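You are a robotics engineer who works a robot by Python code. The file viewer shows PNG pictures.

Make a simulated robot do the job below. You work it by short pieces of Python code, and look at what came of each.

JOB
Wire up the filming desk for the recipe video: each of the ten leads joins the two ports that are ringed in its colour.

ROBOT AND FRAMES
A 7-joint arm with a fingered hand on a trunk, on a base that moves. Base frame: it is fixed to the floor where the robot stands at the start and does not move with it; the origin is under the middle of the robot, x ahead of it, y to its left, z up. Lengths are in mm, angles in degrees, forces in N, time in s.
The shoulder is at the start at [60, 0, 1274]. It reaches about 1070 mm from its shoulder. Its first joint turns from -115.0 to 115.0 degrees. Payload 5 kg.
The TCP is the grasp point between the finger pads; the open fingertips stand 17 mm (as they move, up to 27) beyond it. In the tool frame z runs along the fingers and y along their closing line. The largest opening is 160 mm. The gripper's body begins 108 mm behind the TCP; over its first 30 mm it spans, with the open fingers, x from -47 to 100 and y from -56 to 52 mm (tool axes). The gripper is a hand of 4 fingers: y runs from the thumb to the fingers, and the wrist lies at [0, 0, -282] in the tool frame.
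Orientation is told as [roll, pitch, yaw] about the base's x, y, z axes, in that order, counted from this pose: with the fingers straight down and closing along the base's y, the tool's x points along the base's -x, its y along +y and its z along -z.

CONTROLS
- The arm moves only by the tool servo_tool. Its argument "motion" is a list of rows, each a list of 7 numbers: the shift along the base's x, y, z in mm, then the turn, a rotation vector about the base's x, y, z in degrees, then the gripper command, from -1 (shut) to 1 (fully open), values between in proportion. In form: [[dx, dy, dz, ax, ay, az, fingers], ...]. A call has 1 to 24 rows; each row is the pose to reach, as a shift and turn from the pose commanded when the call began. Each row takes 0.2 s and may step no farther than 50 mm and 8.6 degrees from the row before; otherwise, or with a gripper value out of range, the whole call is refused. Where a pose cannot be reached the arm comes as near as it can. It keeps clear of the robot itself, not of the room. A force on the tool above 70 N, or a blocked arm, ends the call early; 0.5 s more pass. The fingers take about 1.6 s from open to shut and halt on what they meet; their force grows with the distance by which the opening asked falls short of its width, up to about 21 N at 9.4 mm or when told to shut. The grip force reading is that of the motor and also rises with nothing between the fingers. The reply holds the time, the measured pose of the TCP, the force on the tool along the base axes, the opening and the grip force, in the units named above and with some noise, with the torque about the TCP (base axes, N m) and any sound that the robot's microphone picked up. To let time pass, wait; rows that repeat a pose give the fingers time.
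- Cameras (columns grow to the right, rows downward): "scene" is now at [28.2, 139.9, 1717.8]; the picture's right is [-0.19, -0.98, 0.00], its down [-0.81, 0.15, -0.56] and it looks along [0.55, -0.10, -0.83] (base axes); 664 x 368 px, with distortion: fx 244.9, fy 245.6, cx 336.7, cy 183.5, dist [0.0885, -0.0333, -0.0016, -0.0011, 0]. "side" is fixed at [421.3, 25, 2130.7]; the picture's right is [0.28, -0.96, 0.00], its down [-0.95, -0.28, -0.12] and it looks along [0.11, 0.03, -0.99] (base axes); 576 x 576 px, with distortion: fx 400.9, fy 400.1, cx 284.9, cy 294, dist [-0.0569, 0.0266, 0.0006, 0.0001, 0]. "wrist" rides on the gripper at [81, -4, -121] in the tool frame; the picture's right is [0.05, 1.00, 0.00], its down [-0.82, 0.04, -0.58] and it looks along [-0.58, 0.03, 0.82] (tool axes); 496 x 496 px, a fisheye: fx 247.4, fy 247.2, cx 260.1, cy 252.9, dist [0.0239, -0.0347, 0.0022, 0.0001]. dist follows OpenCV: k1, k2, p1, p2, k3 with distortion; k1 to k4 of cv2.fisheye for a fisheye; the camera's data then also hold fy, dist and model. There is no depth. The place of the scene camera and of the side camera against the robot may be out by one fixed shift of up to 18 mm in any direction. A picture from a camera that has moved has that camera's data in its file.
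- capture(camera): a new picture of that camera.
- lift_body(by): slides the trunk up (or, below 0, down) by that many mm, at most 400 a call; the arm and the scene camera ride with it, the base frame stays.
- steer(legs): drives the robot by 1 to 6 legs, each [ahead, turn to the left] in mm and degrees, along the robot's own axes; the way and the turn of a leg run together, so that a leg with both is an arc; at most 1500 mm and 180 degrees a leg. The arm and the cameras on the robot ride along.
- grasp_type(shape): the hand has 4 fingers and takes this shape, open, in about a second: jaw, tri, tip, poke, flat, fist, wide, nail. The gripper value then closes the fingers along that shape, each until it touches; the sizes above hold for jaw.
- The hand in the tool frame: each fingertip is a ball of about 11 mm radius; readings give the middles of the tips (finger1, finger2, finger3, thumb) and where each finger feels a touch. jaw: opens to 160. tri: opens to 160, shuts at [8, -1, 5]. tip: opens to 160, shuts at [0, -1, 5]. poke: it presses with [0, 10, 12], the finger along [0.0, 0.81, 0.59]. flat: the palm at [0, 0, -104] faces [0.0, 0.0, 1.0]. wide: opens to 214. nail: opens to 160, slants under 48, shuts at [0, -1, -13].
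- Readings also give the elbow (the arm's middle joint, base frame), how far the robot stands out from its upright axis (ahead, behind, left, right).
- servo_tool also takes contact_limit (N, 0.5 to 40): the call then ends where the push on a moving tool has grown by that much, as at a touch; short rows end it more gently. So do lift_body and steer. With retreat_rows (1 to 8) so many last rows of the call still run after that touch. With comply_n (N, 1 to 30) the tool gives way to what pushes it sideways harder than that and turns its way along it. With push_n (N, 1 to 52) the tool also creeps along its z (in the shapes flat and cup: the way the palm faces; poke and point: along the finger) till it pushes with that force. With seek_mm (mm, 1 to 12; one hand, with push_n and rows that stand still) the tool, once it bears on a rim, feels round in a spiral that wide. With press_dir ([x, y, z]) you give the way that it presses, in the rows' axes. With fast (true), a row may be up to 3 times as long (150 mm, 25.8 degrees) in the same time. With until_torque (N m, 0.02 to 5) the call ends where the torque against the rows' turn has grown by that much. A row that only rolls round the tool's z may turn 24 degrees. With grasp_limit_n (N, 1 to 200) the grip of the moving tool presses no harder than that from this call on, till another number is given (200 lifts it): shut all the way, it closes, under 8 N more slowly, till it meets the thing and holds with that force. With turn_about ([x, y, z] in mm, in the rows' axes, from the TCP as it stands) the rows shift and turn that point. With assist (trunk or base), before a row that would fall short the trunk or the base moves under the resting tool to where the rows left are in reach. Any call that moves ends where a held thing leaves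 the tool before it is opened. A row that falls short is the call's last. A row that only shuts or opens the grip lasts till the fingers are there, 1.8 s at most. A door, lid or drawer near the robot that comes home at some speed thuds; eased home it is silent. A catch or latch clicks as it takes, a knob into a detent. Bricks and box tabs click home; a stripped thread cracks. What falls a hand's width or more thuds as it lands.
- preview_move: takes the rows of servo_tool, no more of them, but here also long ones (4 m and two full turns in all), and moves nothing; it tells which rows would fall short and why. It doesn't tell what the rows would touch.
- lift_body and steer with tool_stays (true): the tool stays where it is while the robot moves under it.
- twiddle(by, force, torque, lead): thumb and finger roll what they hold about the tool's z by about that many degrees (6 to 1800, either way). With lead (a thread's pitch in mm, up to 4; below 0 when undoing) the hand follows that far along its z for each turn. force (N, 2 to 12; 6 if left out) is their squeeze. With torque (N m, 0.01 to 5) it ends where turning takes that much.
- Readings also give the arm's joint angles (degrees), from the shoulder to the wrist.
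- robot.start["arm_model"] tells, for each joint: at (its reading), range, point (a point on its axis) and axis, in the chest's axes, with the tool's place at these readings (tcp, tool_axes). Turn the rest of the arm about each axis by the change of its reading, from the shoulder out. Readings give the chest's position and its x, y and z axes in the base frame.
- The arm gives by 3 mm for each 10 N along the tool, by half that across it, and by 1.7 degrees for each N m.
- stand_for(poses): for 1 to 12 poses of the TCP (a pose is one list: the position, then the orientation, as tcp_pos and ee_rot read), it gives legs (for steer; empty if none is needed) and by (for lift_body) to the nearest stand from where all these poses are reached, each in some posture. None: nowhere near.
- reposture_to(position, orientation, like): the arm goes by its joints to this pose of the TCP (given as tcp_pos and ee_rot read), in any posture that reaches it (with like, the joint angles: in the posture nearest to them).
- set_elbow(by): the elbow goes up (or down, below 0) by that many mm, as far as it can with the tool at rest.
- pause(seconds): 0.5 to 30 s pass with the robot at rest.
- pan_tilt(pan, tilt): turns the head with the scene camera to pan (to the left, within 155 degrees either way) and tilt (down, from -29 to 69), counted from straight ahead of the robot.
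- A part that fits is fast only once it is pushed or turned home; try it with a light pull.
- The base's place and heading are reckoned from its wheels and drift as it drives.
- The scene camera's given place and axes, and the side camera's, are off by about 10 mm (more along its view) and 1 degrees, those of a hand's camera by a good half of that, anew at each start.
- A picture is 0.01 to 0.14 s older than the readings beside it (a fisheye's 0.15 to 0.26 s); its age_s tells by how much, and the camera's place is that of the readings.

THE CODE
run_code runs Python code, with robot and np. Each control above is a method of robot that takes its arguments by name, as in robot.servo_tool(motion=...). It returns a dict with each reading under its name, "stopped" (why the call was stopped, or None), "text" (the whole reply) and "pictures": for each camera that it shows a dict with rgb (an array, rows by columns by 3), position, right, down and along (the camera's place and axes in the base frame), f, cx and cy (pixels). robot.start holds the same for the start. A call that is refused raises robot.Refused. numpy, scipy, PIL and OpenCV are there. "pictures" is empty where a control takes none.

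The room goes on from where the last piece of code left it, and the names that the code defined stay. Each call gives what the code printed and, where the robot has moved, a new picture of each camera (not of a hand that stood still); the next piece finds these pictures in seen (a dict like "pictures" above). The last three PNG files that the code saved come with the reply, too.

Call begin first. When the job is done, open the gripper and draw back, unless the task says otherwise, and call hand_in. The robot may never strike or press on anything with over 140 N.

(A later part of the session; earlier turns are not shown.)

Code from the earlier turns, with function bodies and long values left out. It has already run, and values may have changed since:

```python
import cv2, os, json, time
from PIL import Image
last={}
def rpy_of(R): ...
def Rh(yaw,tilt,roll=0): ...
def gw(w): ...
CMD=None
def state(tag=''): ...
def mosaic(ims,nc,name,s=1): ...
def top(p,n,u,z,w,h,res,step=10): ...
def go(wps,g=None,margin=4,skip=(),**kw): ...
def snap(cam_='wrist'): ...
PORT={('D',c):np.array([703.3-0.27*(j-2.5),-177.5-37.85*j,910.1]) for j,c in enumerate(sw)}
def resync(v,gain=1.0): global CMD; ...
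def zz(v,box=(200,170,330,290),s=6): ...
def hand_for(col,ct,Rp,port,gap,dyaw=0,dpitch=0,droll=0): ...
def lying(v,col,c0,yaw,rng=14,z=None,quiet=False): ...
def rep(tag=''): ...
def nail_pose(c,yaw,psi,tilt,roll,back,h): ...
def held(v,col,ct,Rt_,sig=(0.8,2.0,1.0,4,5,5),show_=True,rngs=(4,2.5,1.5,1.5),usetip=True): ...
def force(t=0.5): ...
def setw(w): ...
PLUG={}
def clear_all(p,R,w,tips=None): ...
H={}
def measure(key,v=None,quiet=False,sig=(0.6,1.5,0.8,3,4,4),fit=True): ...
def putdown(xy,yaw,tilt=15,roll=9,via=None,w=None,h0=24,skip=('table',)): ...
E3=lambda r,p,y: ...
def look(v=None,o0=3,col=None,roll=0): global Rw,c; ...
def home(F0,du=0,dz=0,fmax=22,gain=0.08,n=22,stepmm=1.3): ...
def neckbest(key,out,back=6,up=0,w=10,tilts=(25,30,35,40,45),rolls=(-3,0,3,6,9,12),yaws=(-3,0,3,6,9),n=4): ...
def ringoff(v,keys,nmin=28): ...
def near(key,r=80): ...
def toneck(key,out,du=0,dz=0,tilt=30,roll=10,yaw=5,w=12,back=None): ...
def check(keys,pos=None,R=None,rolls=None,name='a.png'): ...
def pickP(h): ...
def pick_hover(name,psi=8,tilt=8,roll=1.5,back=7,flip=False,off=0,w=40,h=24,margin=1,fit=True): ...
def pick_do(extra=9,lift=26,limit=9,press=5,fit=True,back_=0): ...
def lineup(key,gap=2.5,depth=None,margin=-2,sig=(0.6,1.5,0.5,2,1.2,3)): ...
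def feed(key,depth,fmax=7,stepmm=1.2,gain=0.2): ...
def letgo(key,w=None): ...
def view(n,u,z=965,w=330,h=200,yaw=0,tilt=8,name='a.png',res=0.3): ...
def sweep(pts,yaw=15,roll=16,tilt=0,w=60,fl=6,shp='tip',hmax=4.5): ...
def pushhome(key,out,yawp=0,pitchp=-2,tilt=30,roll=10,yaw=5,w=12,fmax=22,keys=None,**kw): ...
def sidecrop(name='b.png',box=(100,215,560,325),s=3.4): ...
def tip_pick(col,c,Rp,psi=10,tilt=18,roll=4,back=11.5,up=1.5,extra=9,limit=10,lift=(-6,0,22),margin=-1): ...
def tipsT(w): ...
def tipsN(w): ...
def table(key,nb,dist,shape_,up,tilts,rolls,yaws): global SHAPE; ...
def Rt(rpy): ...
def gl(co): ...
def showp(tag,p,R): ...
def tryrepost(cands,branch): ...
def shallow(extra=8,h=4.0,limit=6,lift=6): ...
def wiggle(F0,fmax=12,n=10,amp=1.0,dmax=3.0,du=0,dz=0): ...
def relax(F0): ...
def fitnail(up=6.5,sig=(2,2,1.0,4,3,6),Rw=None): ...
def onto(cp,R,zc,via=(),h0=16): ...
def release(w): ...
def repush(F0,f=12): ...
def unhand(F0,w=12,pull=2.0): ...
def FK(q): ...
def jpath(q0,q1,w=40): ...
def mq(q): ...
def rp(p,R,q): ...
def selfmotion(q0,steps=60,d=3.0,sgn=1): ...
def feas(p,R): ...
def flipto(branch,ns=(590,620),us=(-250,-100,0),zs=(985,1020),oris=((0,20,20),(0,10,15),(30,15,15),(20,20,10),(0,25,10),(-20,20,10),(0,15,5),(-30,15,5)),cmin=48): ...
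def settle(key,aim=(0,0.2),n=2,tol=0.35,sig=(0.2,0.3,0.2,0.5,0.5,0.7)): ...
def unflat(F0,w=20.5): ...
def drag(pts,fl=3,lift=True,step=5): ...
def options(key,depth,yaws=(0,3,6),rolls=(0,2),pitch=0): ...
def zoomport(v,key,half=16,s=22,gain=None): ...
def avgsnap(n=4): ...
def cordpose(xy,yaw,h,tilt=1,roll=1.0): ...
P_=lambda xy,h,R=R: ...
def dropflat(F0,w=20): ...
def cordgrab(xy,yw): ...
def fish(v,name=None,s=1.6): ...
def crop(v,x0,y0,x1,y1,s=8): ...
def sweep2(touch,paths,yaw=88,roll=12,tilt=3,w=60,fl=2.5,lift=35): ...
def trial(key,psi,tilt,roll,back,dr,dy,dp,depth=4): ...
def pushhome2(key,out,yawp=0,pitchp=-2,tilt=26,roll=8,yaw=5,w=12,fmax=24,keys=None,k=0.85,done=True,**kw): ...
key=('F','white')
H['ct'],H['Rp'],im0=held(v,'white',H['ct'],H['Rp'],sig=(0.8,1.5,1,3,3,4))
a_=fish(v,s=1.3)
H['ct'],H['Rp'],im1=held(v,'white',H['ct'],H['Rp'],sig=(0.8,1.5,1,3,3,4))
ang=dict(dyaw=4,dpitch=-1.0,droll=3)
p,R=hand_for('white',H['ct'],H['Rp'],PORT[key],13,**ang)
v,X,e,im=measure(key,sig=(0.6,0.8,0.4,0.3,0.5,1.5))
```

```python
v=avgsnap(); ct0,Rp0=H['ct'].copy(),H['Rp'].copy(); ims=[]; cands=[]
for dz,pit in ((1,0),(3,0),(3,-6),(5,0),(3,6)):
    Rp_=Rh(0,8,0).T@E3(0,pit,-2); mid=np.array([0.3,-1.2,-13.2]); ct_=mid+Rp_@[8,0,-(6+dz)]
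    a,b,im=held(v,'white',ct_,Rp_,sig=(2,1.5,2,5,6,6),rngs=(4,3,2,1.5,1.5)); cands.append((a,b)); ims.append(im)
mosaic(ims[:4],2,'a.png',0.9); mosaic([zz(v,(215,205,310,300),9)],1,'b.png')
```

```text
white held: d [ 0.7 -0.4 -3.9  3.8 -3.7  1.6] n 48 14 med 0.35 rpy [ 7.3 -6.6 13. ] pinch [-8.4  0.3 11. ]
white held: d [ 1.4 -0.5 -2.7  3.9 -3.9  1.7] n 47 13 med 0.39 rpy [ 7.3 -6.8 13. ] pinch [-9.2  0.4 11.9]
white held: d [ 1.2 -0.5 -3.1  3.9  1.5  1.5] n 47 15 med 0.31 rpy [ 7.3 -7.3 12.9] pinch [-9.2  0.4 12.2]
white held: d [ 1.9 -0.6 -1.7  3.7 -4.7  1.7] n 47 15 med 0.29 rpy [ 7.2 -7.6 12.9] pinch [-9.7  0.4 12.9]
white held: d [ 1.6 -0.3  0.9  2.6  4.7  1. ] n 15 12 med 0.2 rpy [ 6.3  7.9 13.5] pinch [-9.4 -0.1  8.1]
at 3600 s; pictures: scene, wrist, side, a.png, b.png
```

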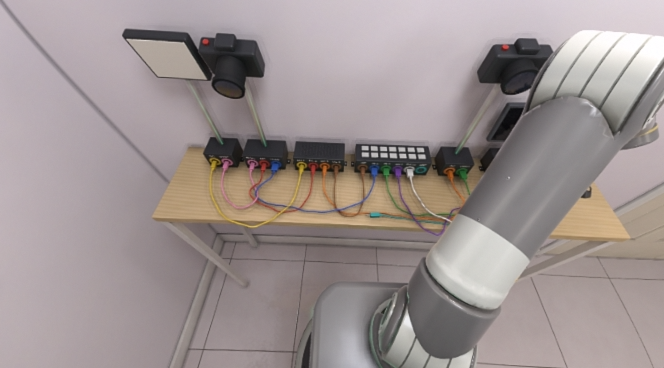

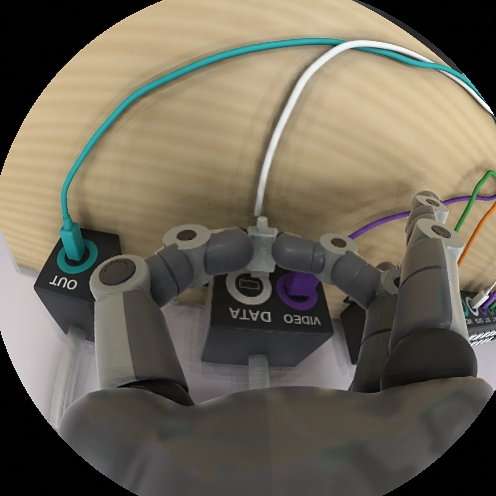

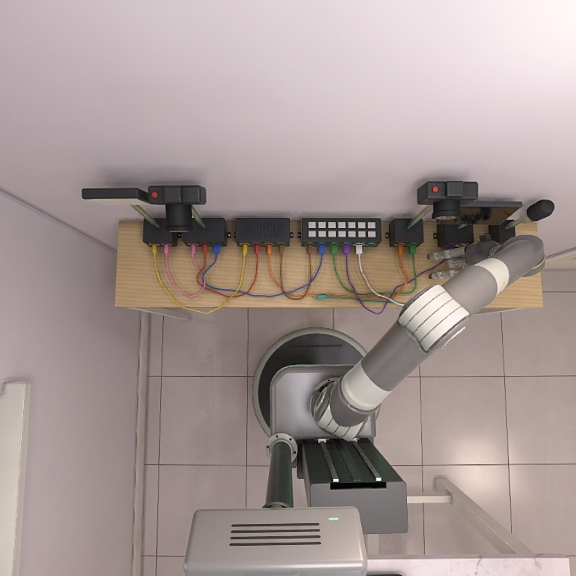

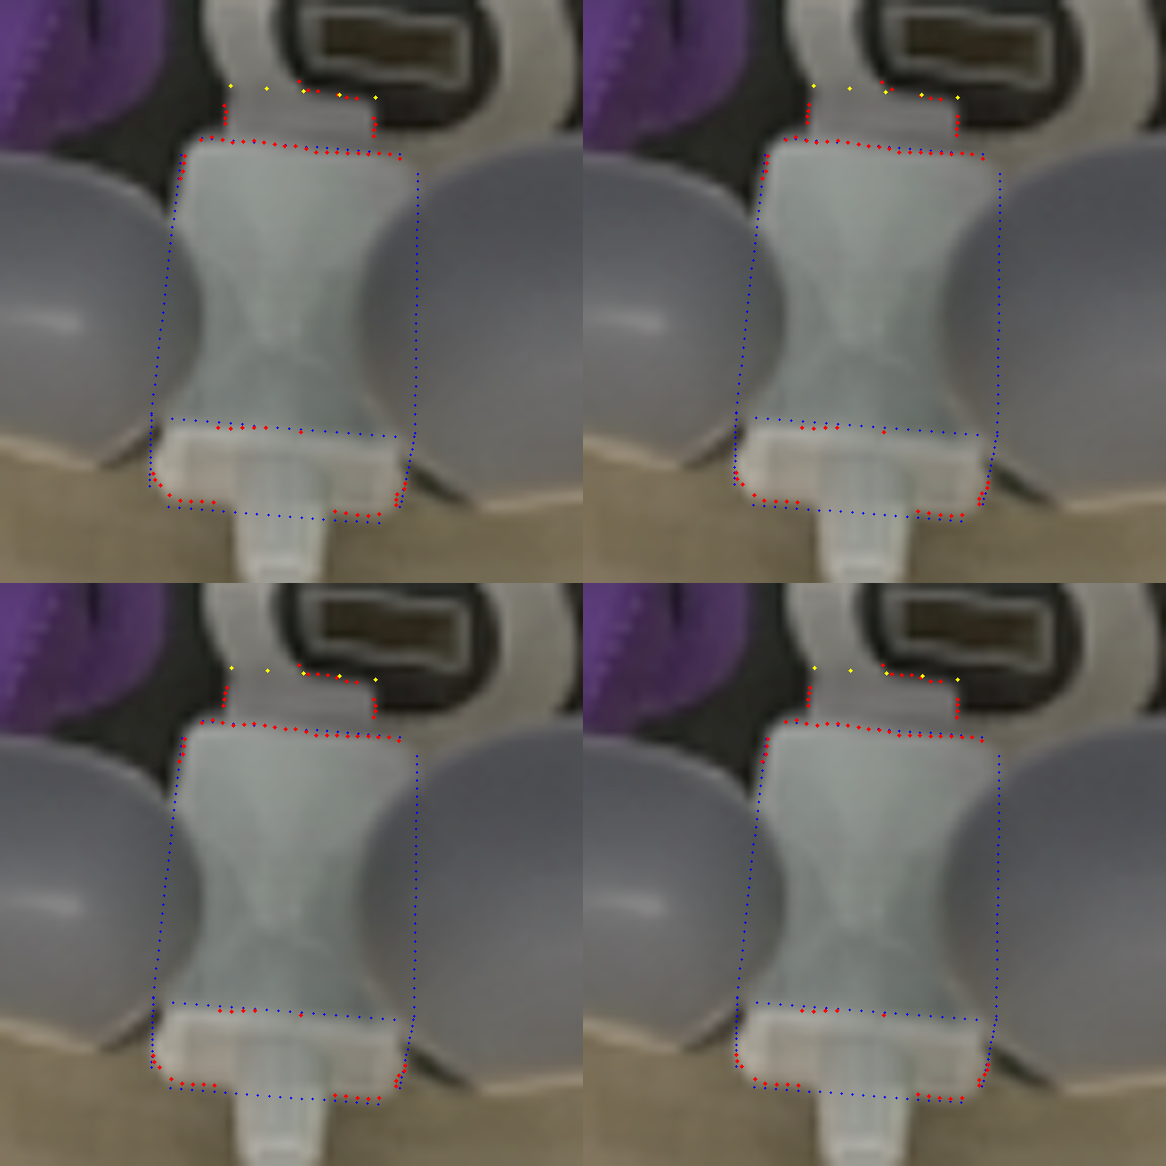

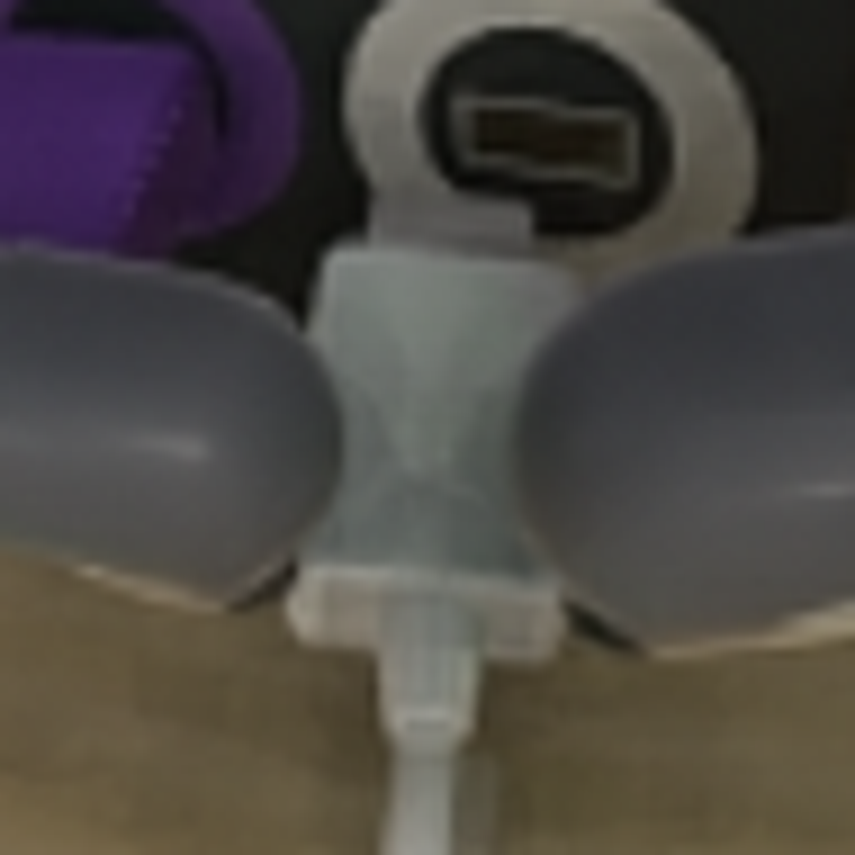

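```python
rep(); H['ct'],H['Rp']=cands[1]; robot.pause(seconds=1.5); v=snap(); rep()
H['ct'],H['Rp'],im=held(v,'white',H['ct'],H['Rp'],sig=(1,1,1.5,3,4,4)); mosaic([im,cv2.resize(zz(v,(215,205,310,300),7),(648,648))],2,'a.png')
options(key,4.5,yaws=(0,3),rolls=(0,2,4),pitch=-1)
```

```text
p [ 658.6 -652.7  906.8] rpy [  3.6 -10.7  13.1] F [-0.2  0.3 -0.1] w 8.0 f 8.2 q [  28   36  -30   94 -127  -67   23]
   tips [[30.0, 103.7, 1.9], [-0.1, 12.0, -12.5], [-30.1, 94.0, 4.5], [0.6, -17.1, -14.1]]
 p [ 658.6 -652.7  906.8] rpy [  3.6 -10.7  13.1] F [-0.3  0.5 -0.2] w 0.4 f 8.4 q [  28   36  -30   94 -127  -67   23]
   tips [[29.9, 105.7, -1.6], [-0.2, 7.1, -12.3], [-30.0, 102.2, 2.5], [-0.1, -12.1, -14.3]]
white held: d [ 0.1  0.1  0.   0.5 -0.3 -1.6] n 2 5 med 0.34 rpy [ 8.  -6.9 11.4] pinch [-8.8  0.4 11.9]
roll 0 yaw 0 [-4. -5.  2.] {('f2', 'pFpurple'): -2.0, ('f2', 'rFpurple'): 1.0, ('f1', 'table'): 8.5, ('f3', 'table'): 9.6, ('f3', 'F'): 11.3}
roll 0 yaw 3 [-4. -5.  5.] {('f2', 'pFpurple'): -1.5, ('f2', 'rFpurple'): 1.1, ('f1', 'table'): 8.5, ('f3', 'table'): 9.6, ('f3', 'F'): 11.9}
roll 2 yaw 0 [-2. -5.  2.] {('f2', 'pFpurple'): -1.0, ('f2', 'rFpurple'): 2.2, ('f3', 'F'): 11.1}
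roll 2 yaw 3 [-2. -5.  5.] {('f2', 'pFpurple'): -0.5, ('f2', 'rFpurple'): 2.3, ('f3', 'F'): 11.7}
roll 4 yaw 0 [-0. -5.  2.] {('f2', 'pFpurple'): -0.0, ('f2', 'rFpurple'): 3.5, ('f3', 'F'): 11.2}
roll 4 yaw 3 [-0. -5.  5.] {('f2', 'pFpurple'): 0.6, ('f2', 'rFpurple'): 3.6, ('f3', 'F'): 11.7}
at 3602 s; pictures: scene, wrist, side, a.png
```

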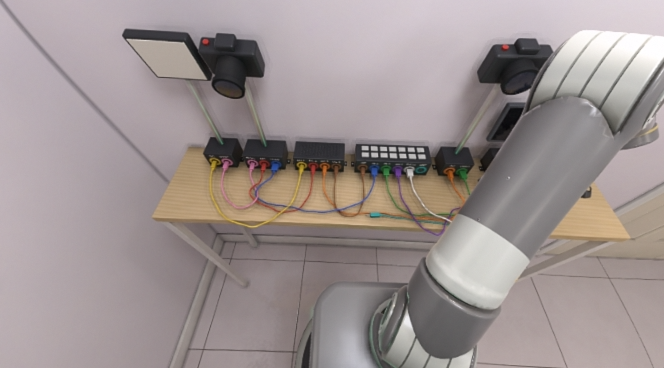

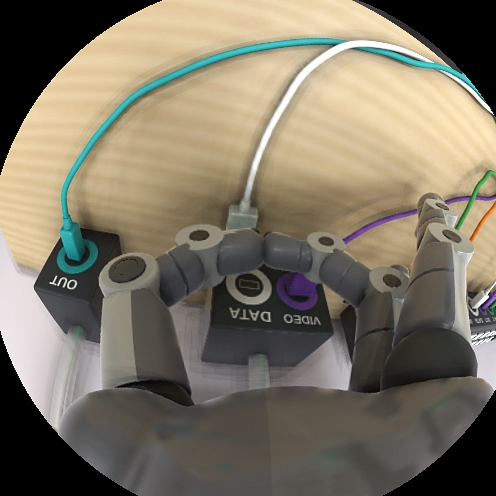

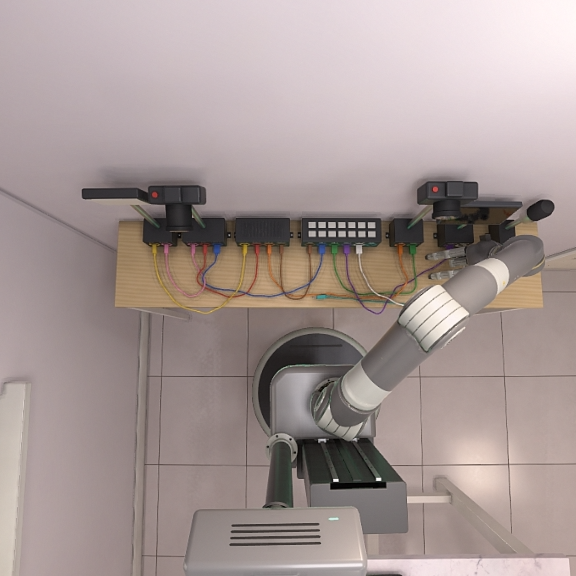

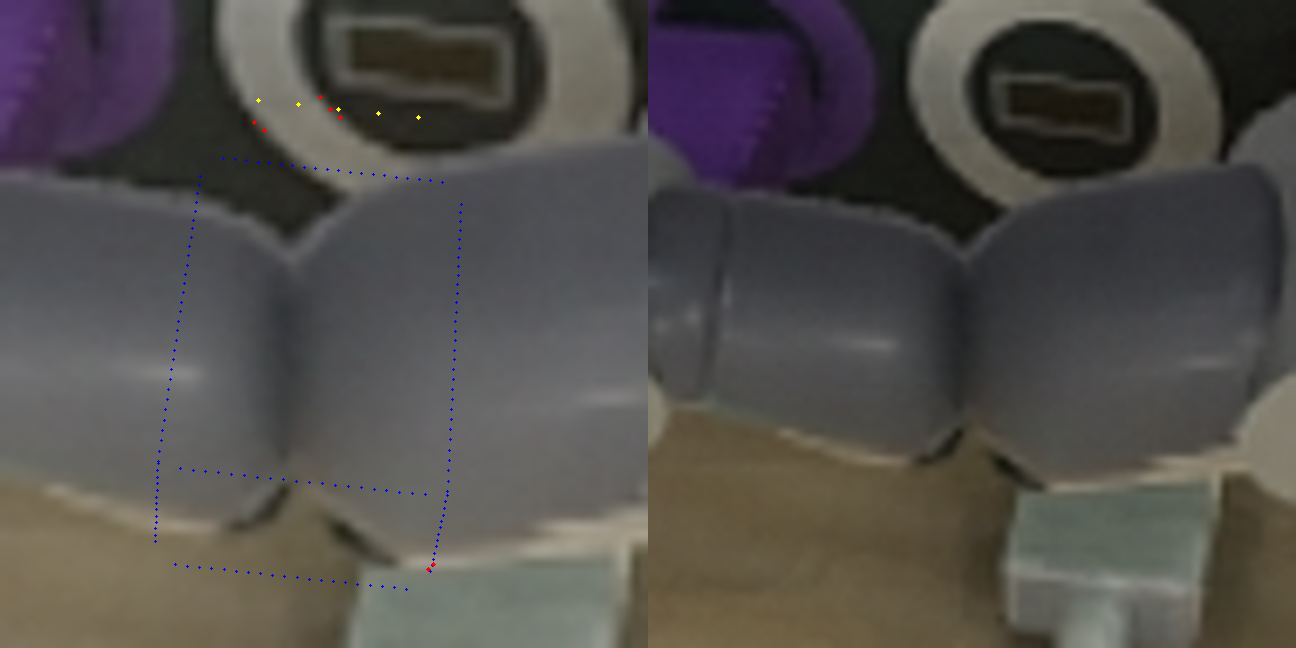

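```python
setw(40); go([((640,-660,950),Rh(8,14,4))],margin=1); setw(110); force(); v=snap(); resync(v,.8)
c,yaw,ov=lying(v,'white',(668,-668),3); PLUG['white R']=(c,yaw)
Image.fromarray(top(v,620,-650,886,280,200,0.25,10)).save('b.png'); mosaic([ov],1,'a.png')
```

```text
white lying at [ 668.5 -665.1  886.5] yaw 4.2 cover 0.69 n 48 med 0.15
at 3608 s; pictures: scene, wrist, side, b.png, a.png
```

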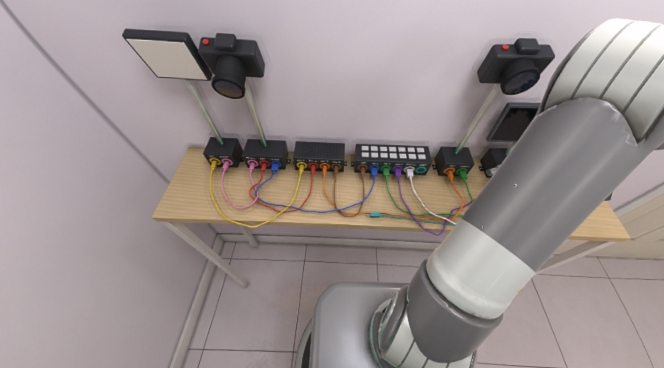

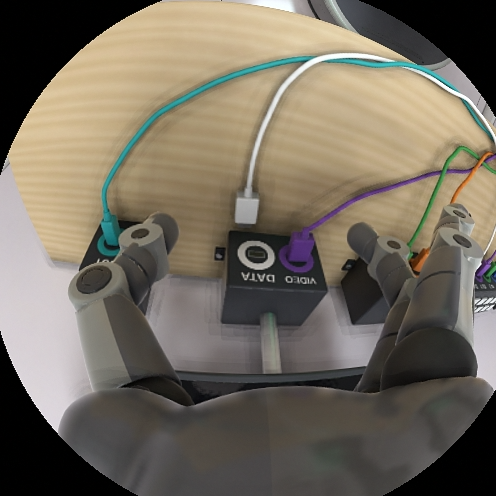

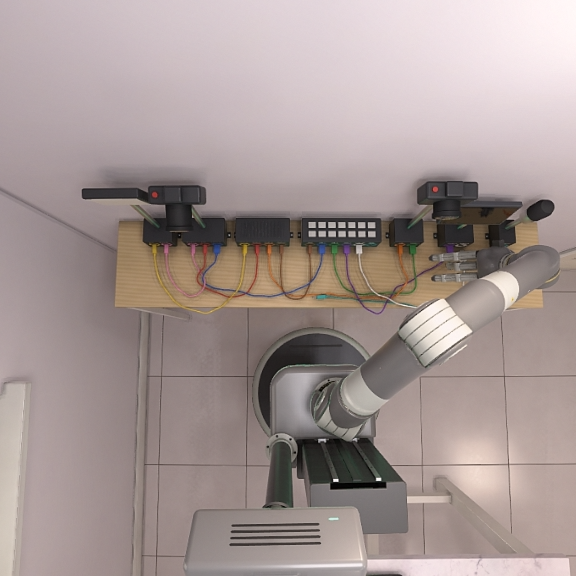

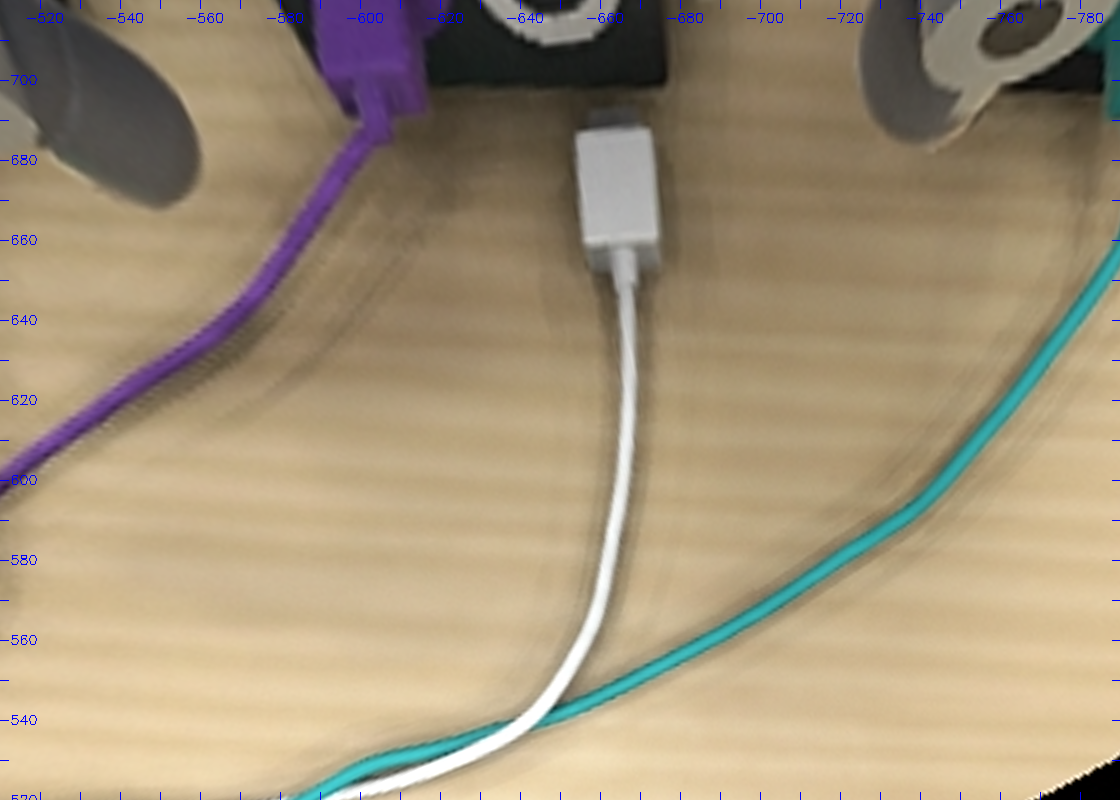

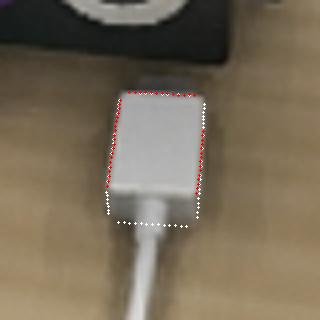

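```python
PLUG['white R']=(np.array([669.5,-665.3,886.5]),3.5)
for psi,t in ((12,5),(15,5),(15,7)):
    p,R=nail_pose(*PLUG['white R'],psi,t,1.0,7.5,0); print(psi,t,{k:x for k,x in clear_all(p,R,27).items() if k[1]!='table'},{k:x for k,x in clear_all(p+[0,0,24],R,38).items() if k[1]!='table'})
print(trial(key,10,5,1.0,8,3.5,4,-1.5))
setw(38); v,ov=pick_hover('white R',psi=15,tilt=5.5,roll=1.0,back=7.5,w=34,h=40,margin=0,fit=False); setw(28)
v=snap(); Image.fromarray(top(v,660,-660,886,110,90,0.15,10)).save('b.png')
```

```text
12 5 {('f2', 'rFpurple'): 8.6} {('f2', 'rFpurple'): 8.8}
15 5 {('f2', 'rFpurple'): 11.0} {('f2', 'rFpurple'): 10.9}
15 7 {('f2', 'rFpurple'): 11.2} {('f2', 'rFpurple'): 11.0}
{('f2', 'pFpurple'): -1.8, ('f2', 'rFpurple'): -1.0, ('th', 'F'): 9.2, ('f1', 'table'): 10.3}
hover p [ 664.2 -663.2  919.9] rpy [ 0.9 -5.4 18.4] F [-0.1  0.3 -0. ] w 34.0 f 0.2 q [  25   38  -32   90 -132  -69   25]
{('f2', 'rFpurple'): 11.2}
at 3614 s; pictures: scene, wrist, side, b.png
```

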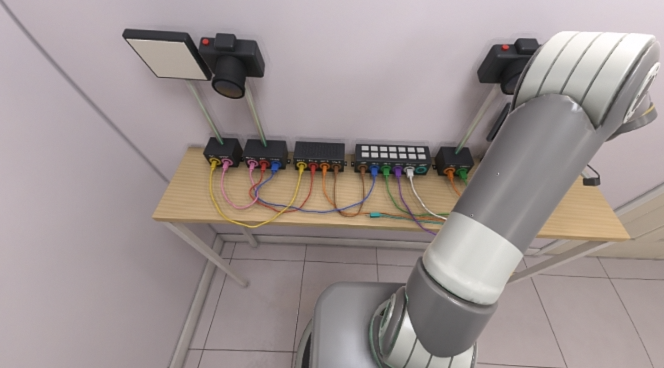

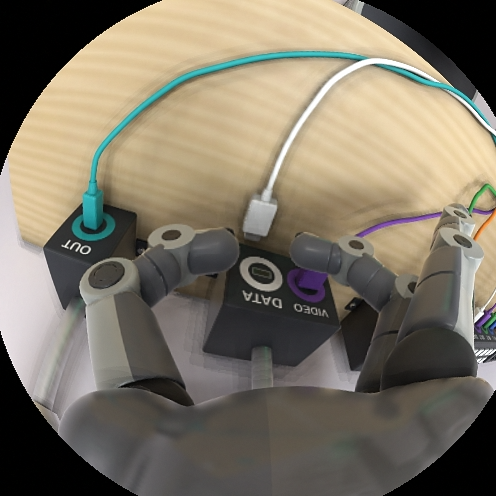

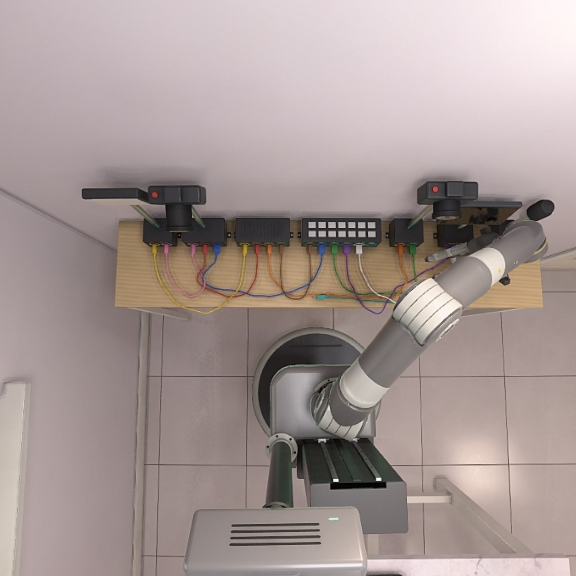

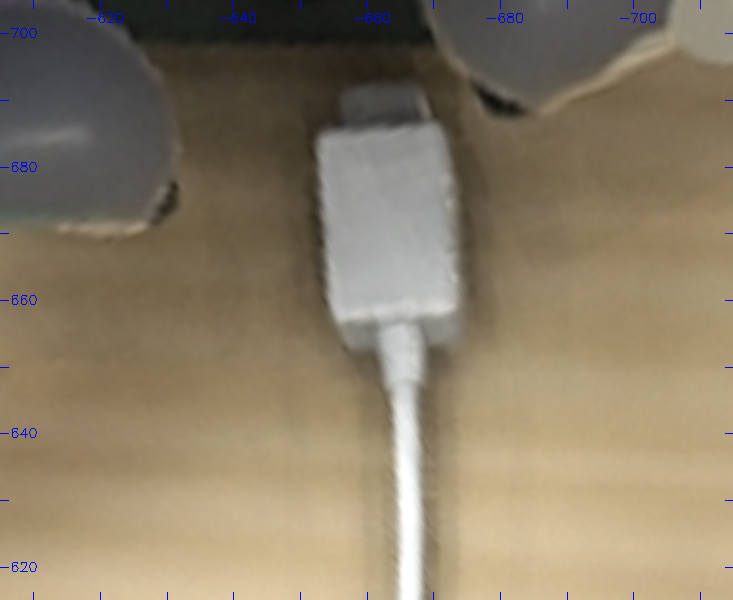

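```python
PLUG['white R']=(np.array([669.5,-663.9,886.5]),4.3)
ims=pick_do(extra=5.5,lift=27,limit=8,press=7,back_=4); mosaic(ims,len(ims),'a.png'); rep()
options(key,4,yaws=(3,5),rolls=(2,4),pitch=-1)
```

```text
f2 at [5.8, 18.1, -2.0] rel [ 6.1 -5.8  9.7] world [ 650.5 -647.1  881. ]
   th at [7.1, -18.2, -2.3] rel [ 7.3  8.2 12.3] world [ 661.4 -681.8  880.6]
down: pinch height 10.3 off [-8.3  1.   4.3]
lifted p [ 658.8 -662.5  902.3] rpy [ 1.1 -5.7 19.3] F [-0.2  0.2 -0.2] w 13.8 f 7.9 q [  26   38  -31   92 -133  -67   22]
white held: d [-0.9  0.5 -0.4  2.9  1.4 -5.2] n 71 9 med 0.22 rpy [1.6 1.4 9.1] pinch [-6.5 -0.4  6. ]
skew 10.4
 p [ 658.8 -662.5  902.3] rpy [ 1.1 -5.7 19.3] F [-0.2  0.2 -0.2] w 13.8 f 7.9 q [  26   38  -31   92 -133  -67   22]
   tips [[29.9, 95.2, 3.3], [-0.9, 16.8, -12.2], [-29.5, 95.4, 3.2], [-0.2, -21.3, -14.1]]
   f2 at [2.6, 9.4, -12.7] rel [ 3.5 -7.4 -0.5] world [ 652.1 -655.1  914.9]
   th at [-2.4, -10.8, -13.6] rel [-2.2 10.5  0.5] world [ 663.4 -672.6  915.9]
roll 2 yaw 3 [ 1. -8. 13.] {('f2', 'pFpurple'): -4.3, ('f2', 'rFpurple'): -2.4, ('f1', 'table'): 5.9, ('th', 'F'): 8.5}
roll 2 yaw 5 [ 1. -8. 15.] {('f2', 'pFpurple'): -3.2, ('f2', 'rFpurple'): -2.2, ('f1', 'table'): 5.9, ('th', 'F'): 7.6}
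roll 4 yaw 3 [ 3. -8. 13.] {('f2', 'pFpurple'): -3.6, ('f2', 'rFpurple'): -1.1, ('th', 'F'): 8.5, ('f1', 'table'): 9.1}
roll 4 yaw 5 [ 3. -8. 15.] {('f2', 'pFpurple'): -2.6, ('f2', 'rFpurple'): -0.9, ('th', 'F'): 7.6, ('f1', 'table'): 9.1}
at 3624 s; pictures: scene, wrist, side, a.png
```

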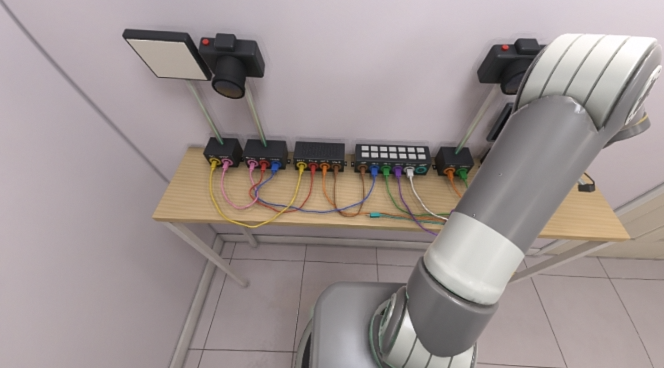

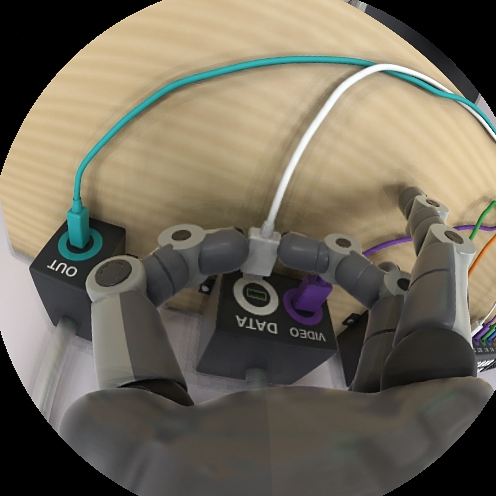

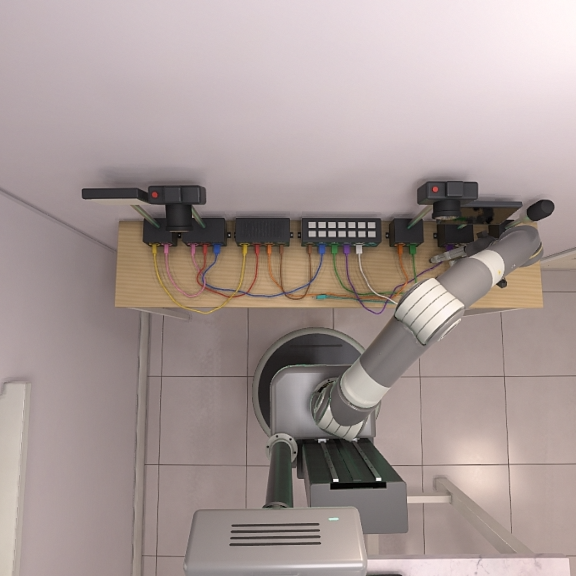

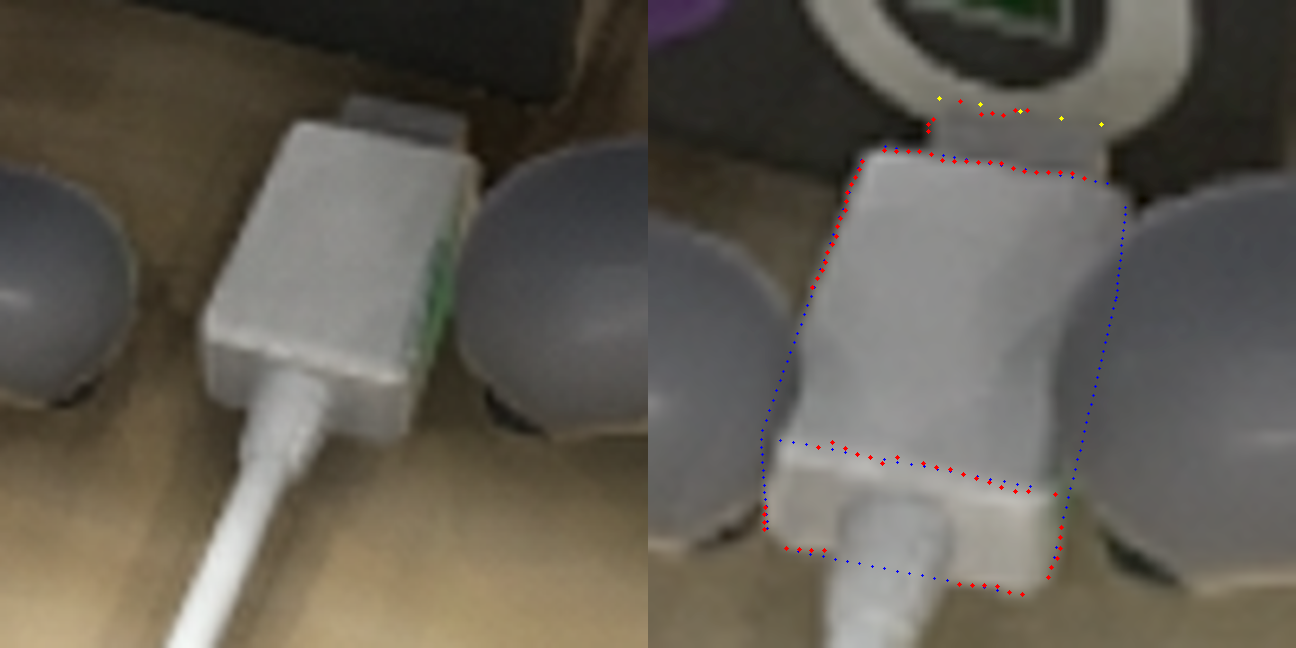

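```python
Rg=Rh(19.3,5.7,1.1); H['Rp']=Rg.T@E3(0.3,0.5,9.1); mid=(np.array(last['fingertips'][1])+np.array(last['fingertips'][3]))/2+[0,1,0]; H['ct']=mid+H['Rp']@[7.2,0.3,-4.9]
SW=(0.5,0.5,0.2,0.3,0.5,1.0)
H['ct'],H['Rp'],im0=held(snap(),'white',H['ct'],H['Rp'],sig=SW)
ang=dict(dyaw=5,dpitch=-0.5,droll=3.5); H['ang']=ang; H['X']=PORT[key].copy()
p,R=hand_for('white',H['ct'],H['Rp'],PORT[key],9,**ang); print(p,rpy_of(R),clear_all(p,R,14,tips=np.array(last['fingertips'])))
r=go([(CMD[0]+[-2,0,6],CMD[1]),(p+[-1,0,5],R),(p+[0,0,1],R)],step=3,astep=2,margin=0,contact_limit=1.8); rep()
v,X,e,im=measure(key,sig=SW); resync(v,.7); mosaic([im0,im],2,'a.png'); mosaic([zoomport(avgsnap(),key)],1,'b.png')
```

```text
white held: d [-1.3  0.1 -0.2  0.   0.7 -0.6] n 71 8 med 0.28 rpy [0.3 1.3 8.5] pinch [-5.9 -0.4  5.2]
[ 663.69 -652.01  901.59] [ 3.93 -7.93 15.01] {('f2', 'rFpurple'): 5.3, ('f2', 'pFpurple'): 8.5, ('f1', 'table'): 10.2}
 p [ 666.1 -651.8  902.4] rpy [ 3.5 -8.2 14.8] F [ 0.1 -0.4  0.3] w 13.8 f 7.7 q [  27   38  -30   92 -129  -68   25]
   tips [[29.9, 95.2, 3.3], [-0.9, 16.8, -12.2], [-29.5, 95.4, 3.2], [-0.2, -21.3, -14.1]]
   f2 at [2.4, 9.2, -12.7] rel [ 3.3 -7.6 -0.5] world [ 659.8 -644.8  915.2]
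   th at [-2.9, -10.6, -12.8] rel [-2.7 10.7  1.3] world [ 670.1 -662.5  914.8]
white held: d [-0.   0.  -0.1  0.   0.4 -0.1] n 71 2 med 0.21 rpy [ 3.  -0.3  4.3] pinch [-5.9 -0.4  5.2]
ring [ 700.8 -651.1  910.5] Xr [ 702.1 -650.7  909.4] n 36
tip-port [-7.7 -0.2 -0.4]
at 3630 s; pictures: scene, wrist, side, a.png, b.png
```

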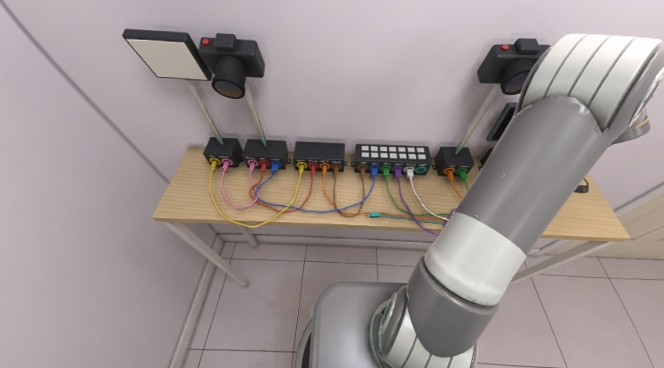

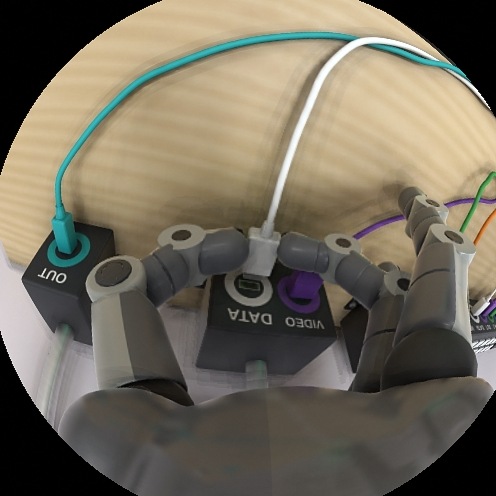

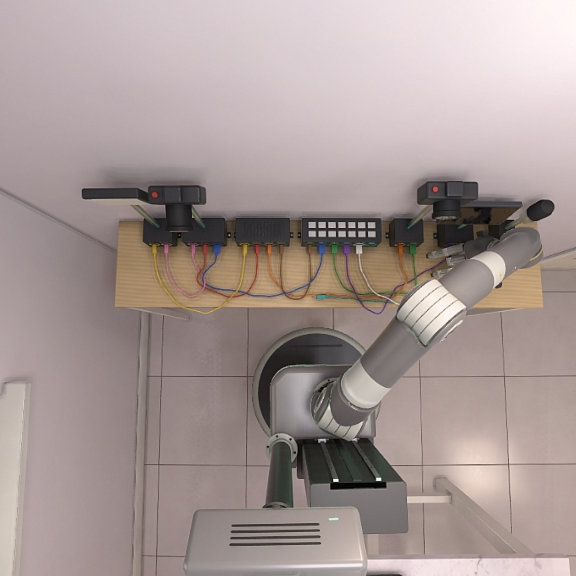

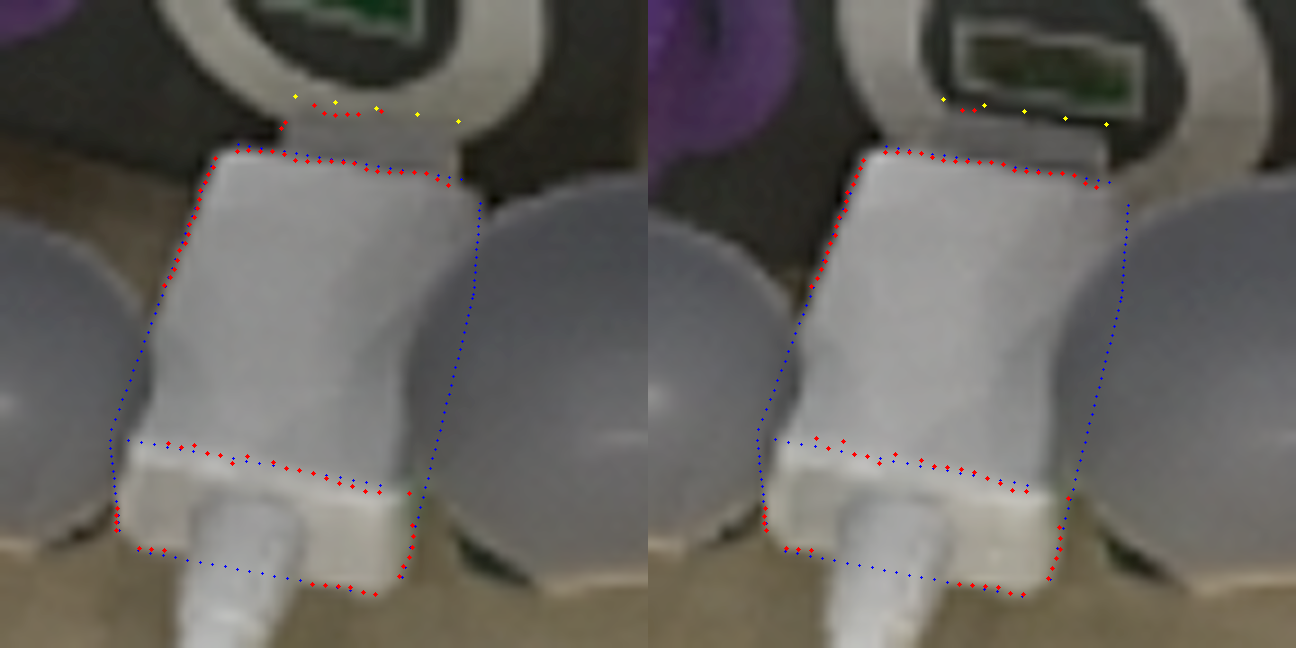

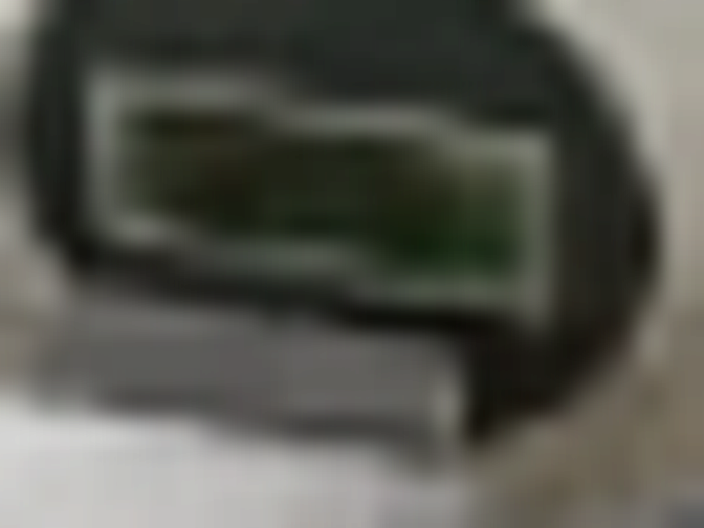

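```python
options(key,4,yaws=(5,),rolls=(3.5,),pitch=-0.5)
go([(CMD[0]+[-10,-8,6],CMD[1])],step=4,margin=0,contact_limit=2)
v=putdown((648,-680),10,tilt=6,roll=10.5,w=26,h0=20)
go([((640,-675,945),Rh(12,6,1))],margin=1); setw(60); force(); v=snap(); resync(v,.8)
c,yaw,ov=lying(v,'white',(657,-680),0); PLUG['white R']=(c,yaw)
Image.fromarray(top(v,650,-675,886,130,100,0.15,10)).save('b.png'); mosaic([ov],1,'a.png')
```

```text
roll 3.5 yaw 5 [ 4. -8. 15.] {('f2', 'pFpurple'): -2.9, ('f2', 'rFpurple'): -0.9, ('th', 'F'): 6.6, ('f1', 'table'): 9.9}
   f2 at [0.7, 8.6, -12.0] rel [ 0.4 -8.2 -0.5] world [ 645.5 -670.4  896.4]
   th at [-1.6, -13.5, -11.1] rel [-1.4  7.8  3. ] world [ 651.9 -691.1  891.7]
pinch height 14.2
down p [ 648.5 -677.4  907.5] rpy [10.7 -5.7 10. ] F [ 0.3 -0.3  0.2] w 27.2 f 0.0 q [  32   43  -29   82 -125  -82   34]
white lying at [ 652.9 -679.4  886.5] yaw 0.7 cover 0.74 n 50 med 0.28
at 3642 s; pictures: scene, wrist, side, b.png, a.png
```

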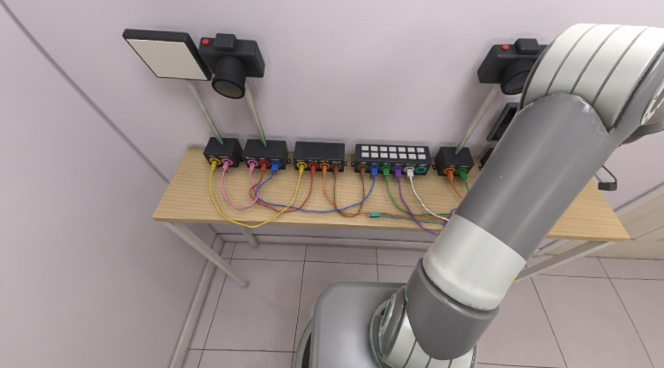

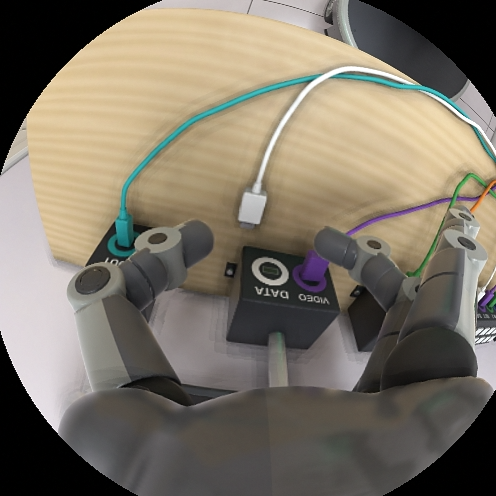

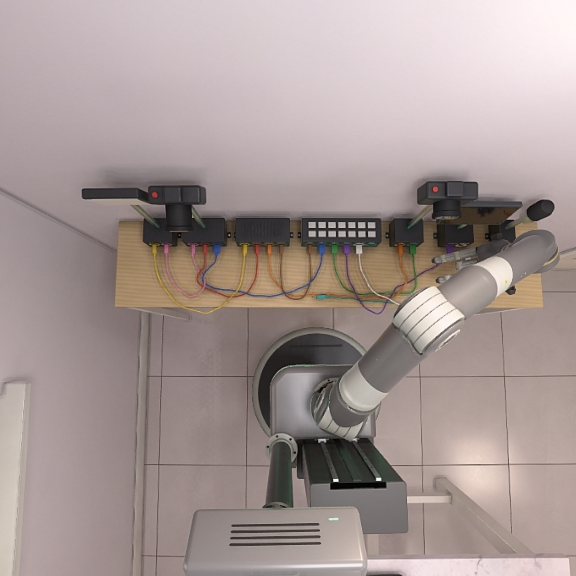

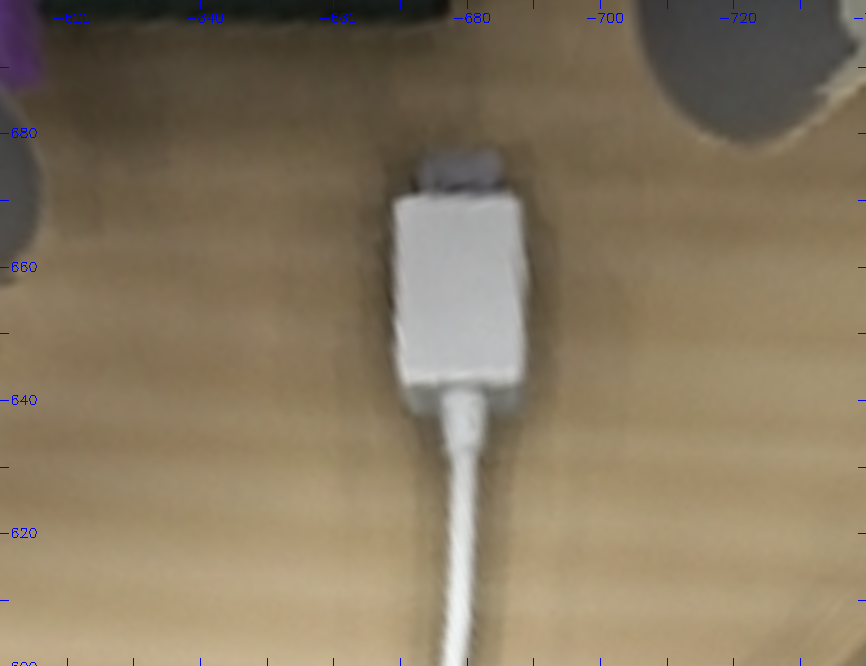

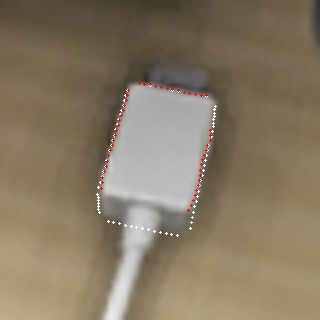

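```python
setw(34); v,ov=pick_hover('white R',psi=14,tilt=5.5,roll=1.2,back=9.3,w=34,h=30,margin=0,fit=False); H['off']=-0.5
ims=pick_do(extra=5.5,lift=29,limit=8,press=7,back_=0); mosaic(ims,len(ims),'a.png'); rep()
options(key,4,yaws=(3,5),rolls=(2,4),pitch=-1)
```

```text
hover p [ 645.7 -677.   911. ] rpy [ 1.2 -5.4 14.7] F [ 0.4  0.1 -0.1] w 34.0 f 0.0 q [  26   38  -33   91 -131  -68   25]
{}
   th at [6.1, -19.4, -1.7] rel [ 6.2  5.9 12. ] world [ 644.2 -699.   880.6]
down: pinch height 11.3 off [-8.6 -1.3  5.3]
lifted p [ 645.2 -680.2  903.6] rpy [ 1.2 -5.6 14.7] F [-0.  -0.1  0.4] w 14.7 f 8.4 q [  26   39  -34   91 -130  -68   24]
white held: d [ 2.3  0.1 -0.   2.9  0.5 -5. ] n 77 0 med 0.19 rpy [1.8 0.4 4.8] pinch [-11.6  -0.3   5.6]
skew 10.1
 p [ 645.2 -680.2  903.6] rpy [ 1.2 -5.6 14.7] F [-0.  -0.1  0.4] w 14.7 f 8.4 q [  26   39  -34   91 -130  -68   24]
   tips [[29.6, 106.8, -1.1], [0.3, 16.9, -11.1], [-30.0, 95.9, 3.9], [-0.5, -20.8, -13.6]]
   f2 at [1.5, 8.8, -12.6] rel [ 1.2 -8.1 -1.5] world [ 640.4 -672.7  916.2]
   th at [-1.5, -10.9, -12.4] rel [-1.   9.9  1.2] world [ 648.3 -690.9  915.9]
roll 2 yaw 3 [ 1. -7. 13.] {('f2', 'rFpurple'): -1.5, ('f2', 'pFpurple'): 0.6, ('f1', 'table'): 11.6}
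roll 2 yaw 5 [ 1. -7. 15.] {('f2', 'rFpurple'): -0.5, ('f2', 'pFpurple'): 1.8, ('f1', 'table'): 11.6}
roll 4 yaw 3 [ 3. -7. 12.] {('f2', 'rFpurple'): -0.4, ('f2', 'pFpurple'): 0.9}
roll 4 yaw 5 [ 3. -7. 14.] {('f2', 'rFpurple'): 0.5, ('f2', 'pFpurple'): 2.1}
at 3656 s; pictures: scene, wrist, side, a.png
```

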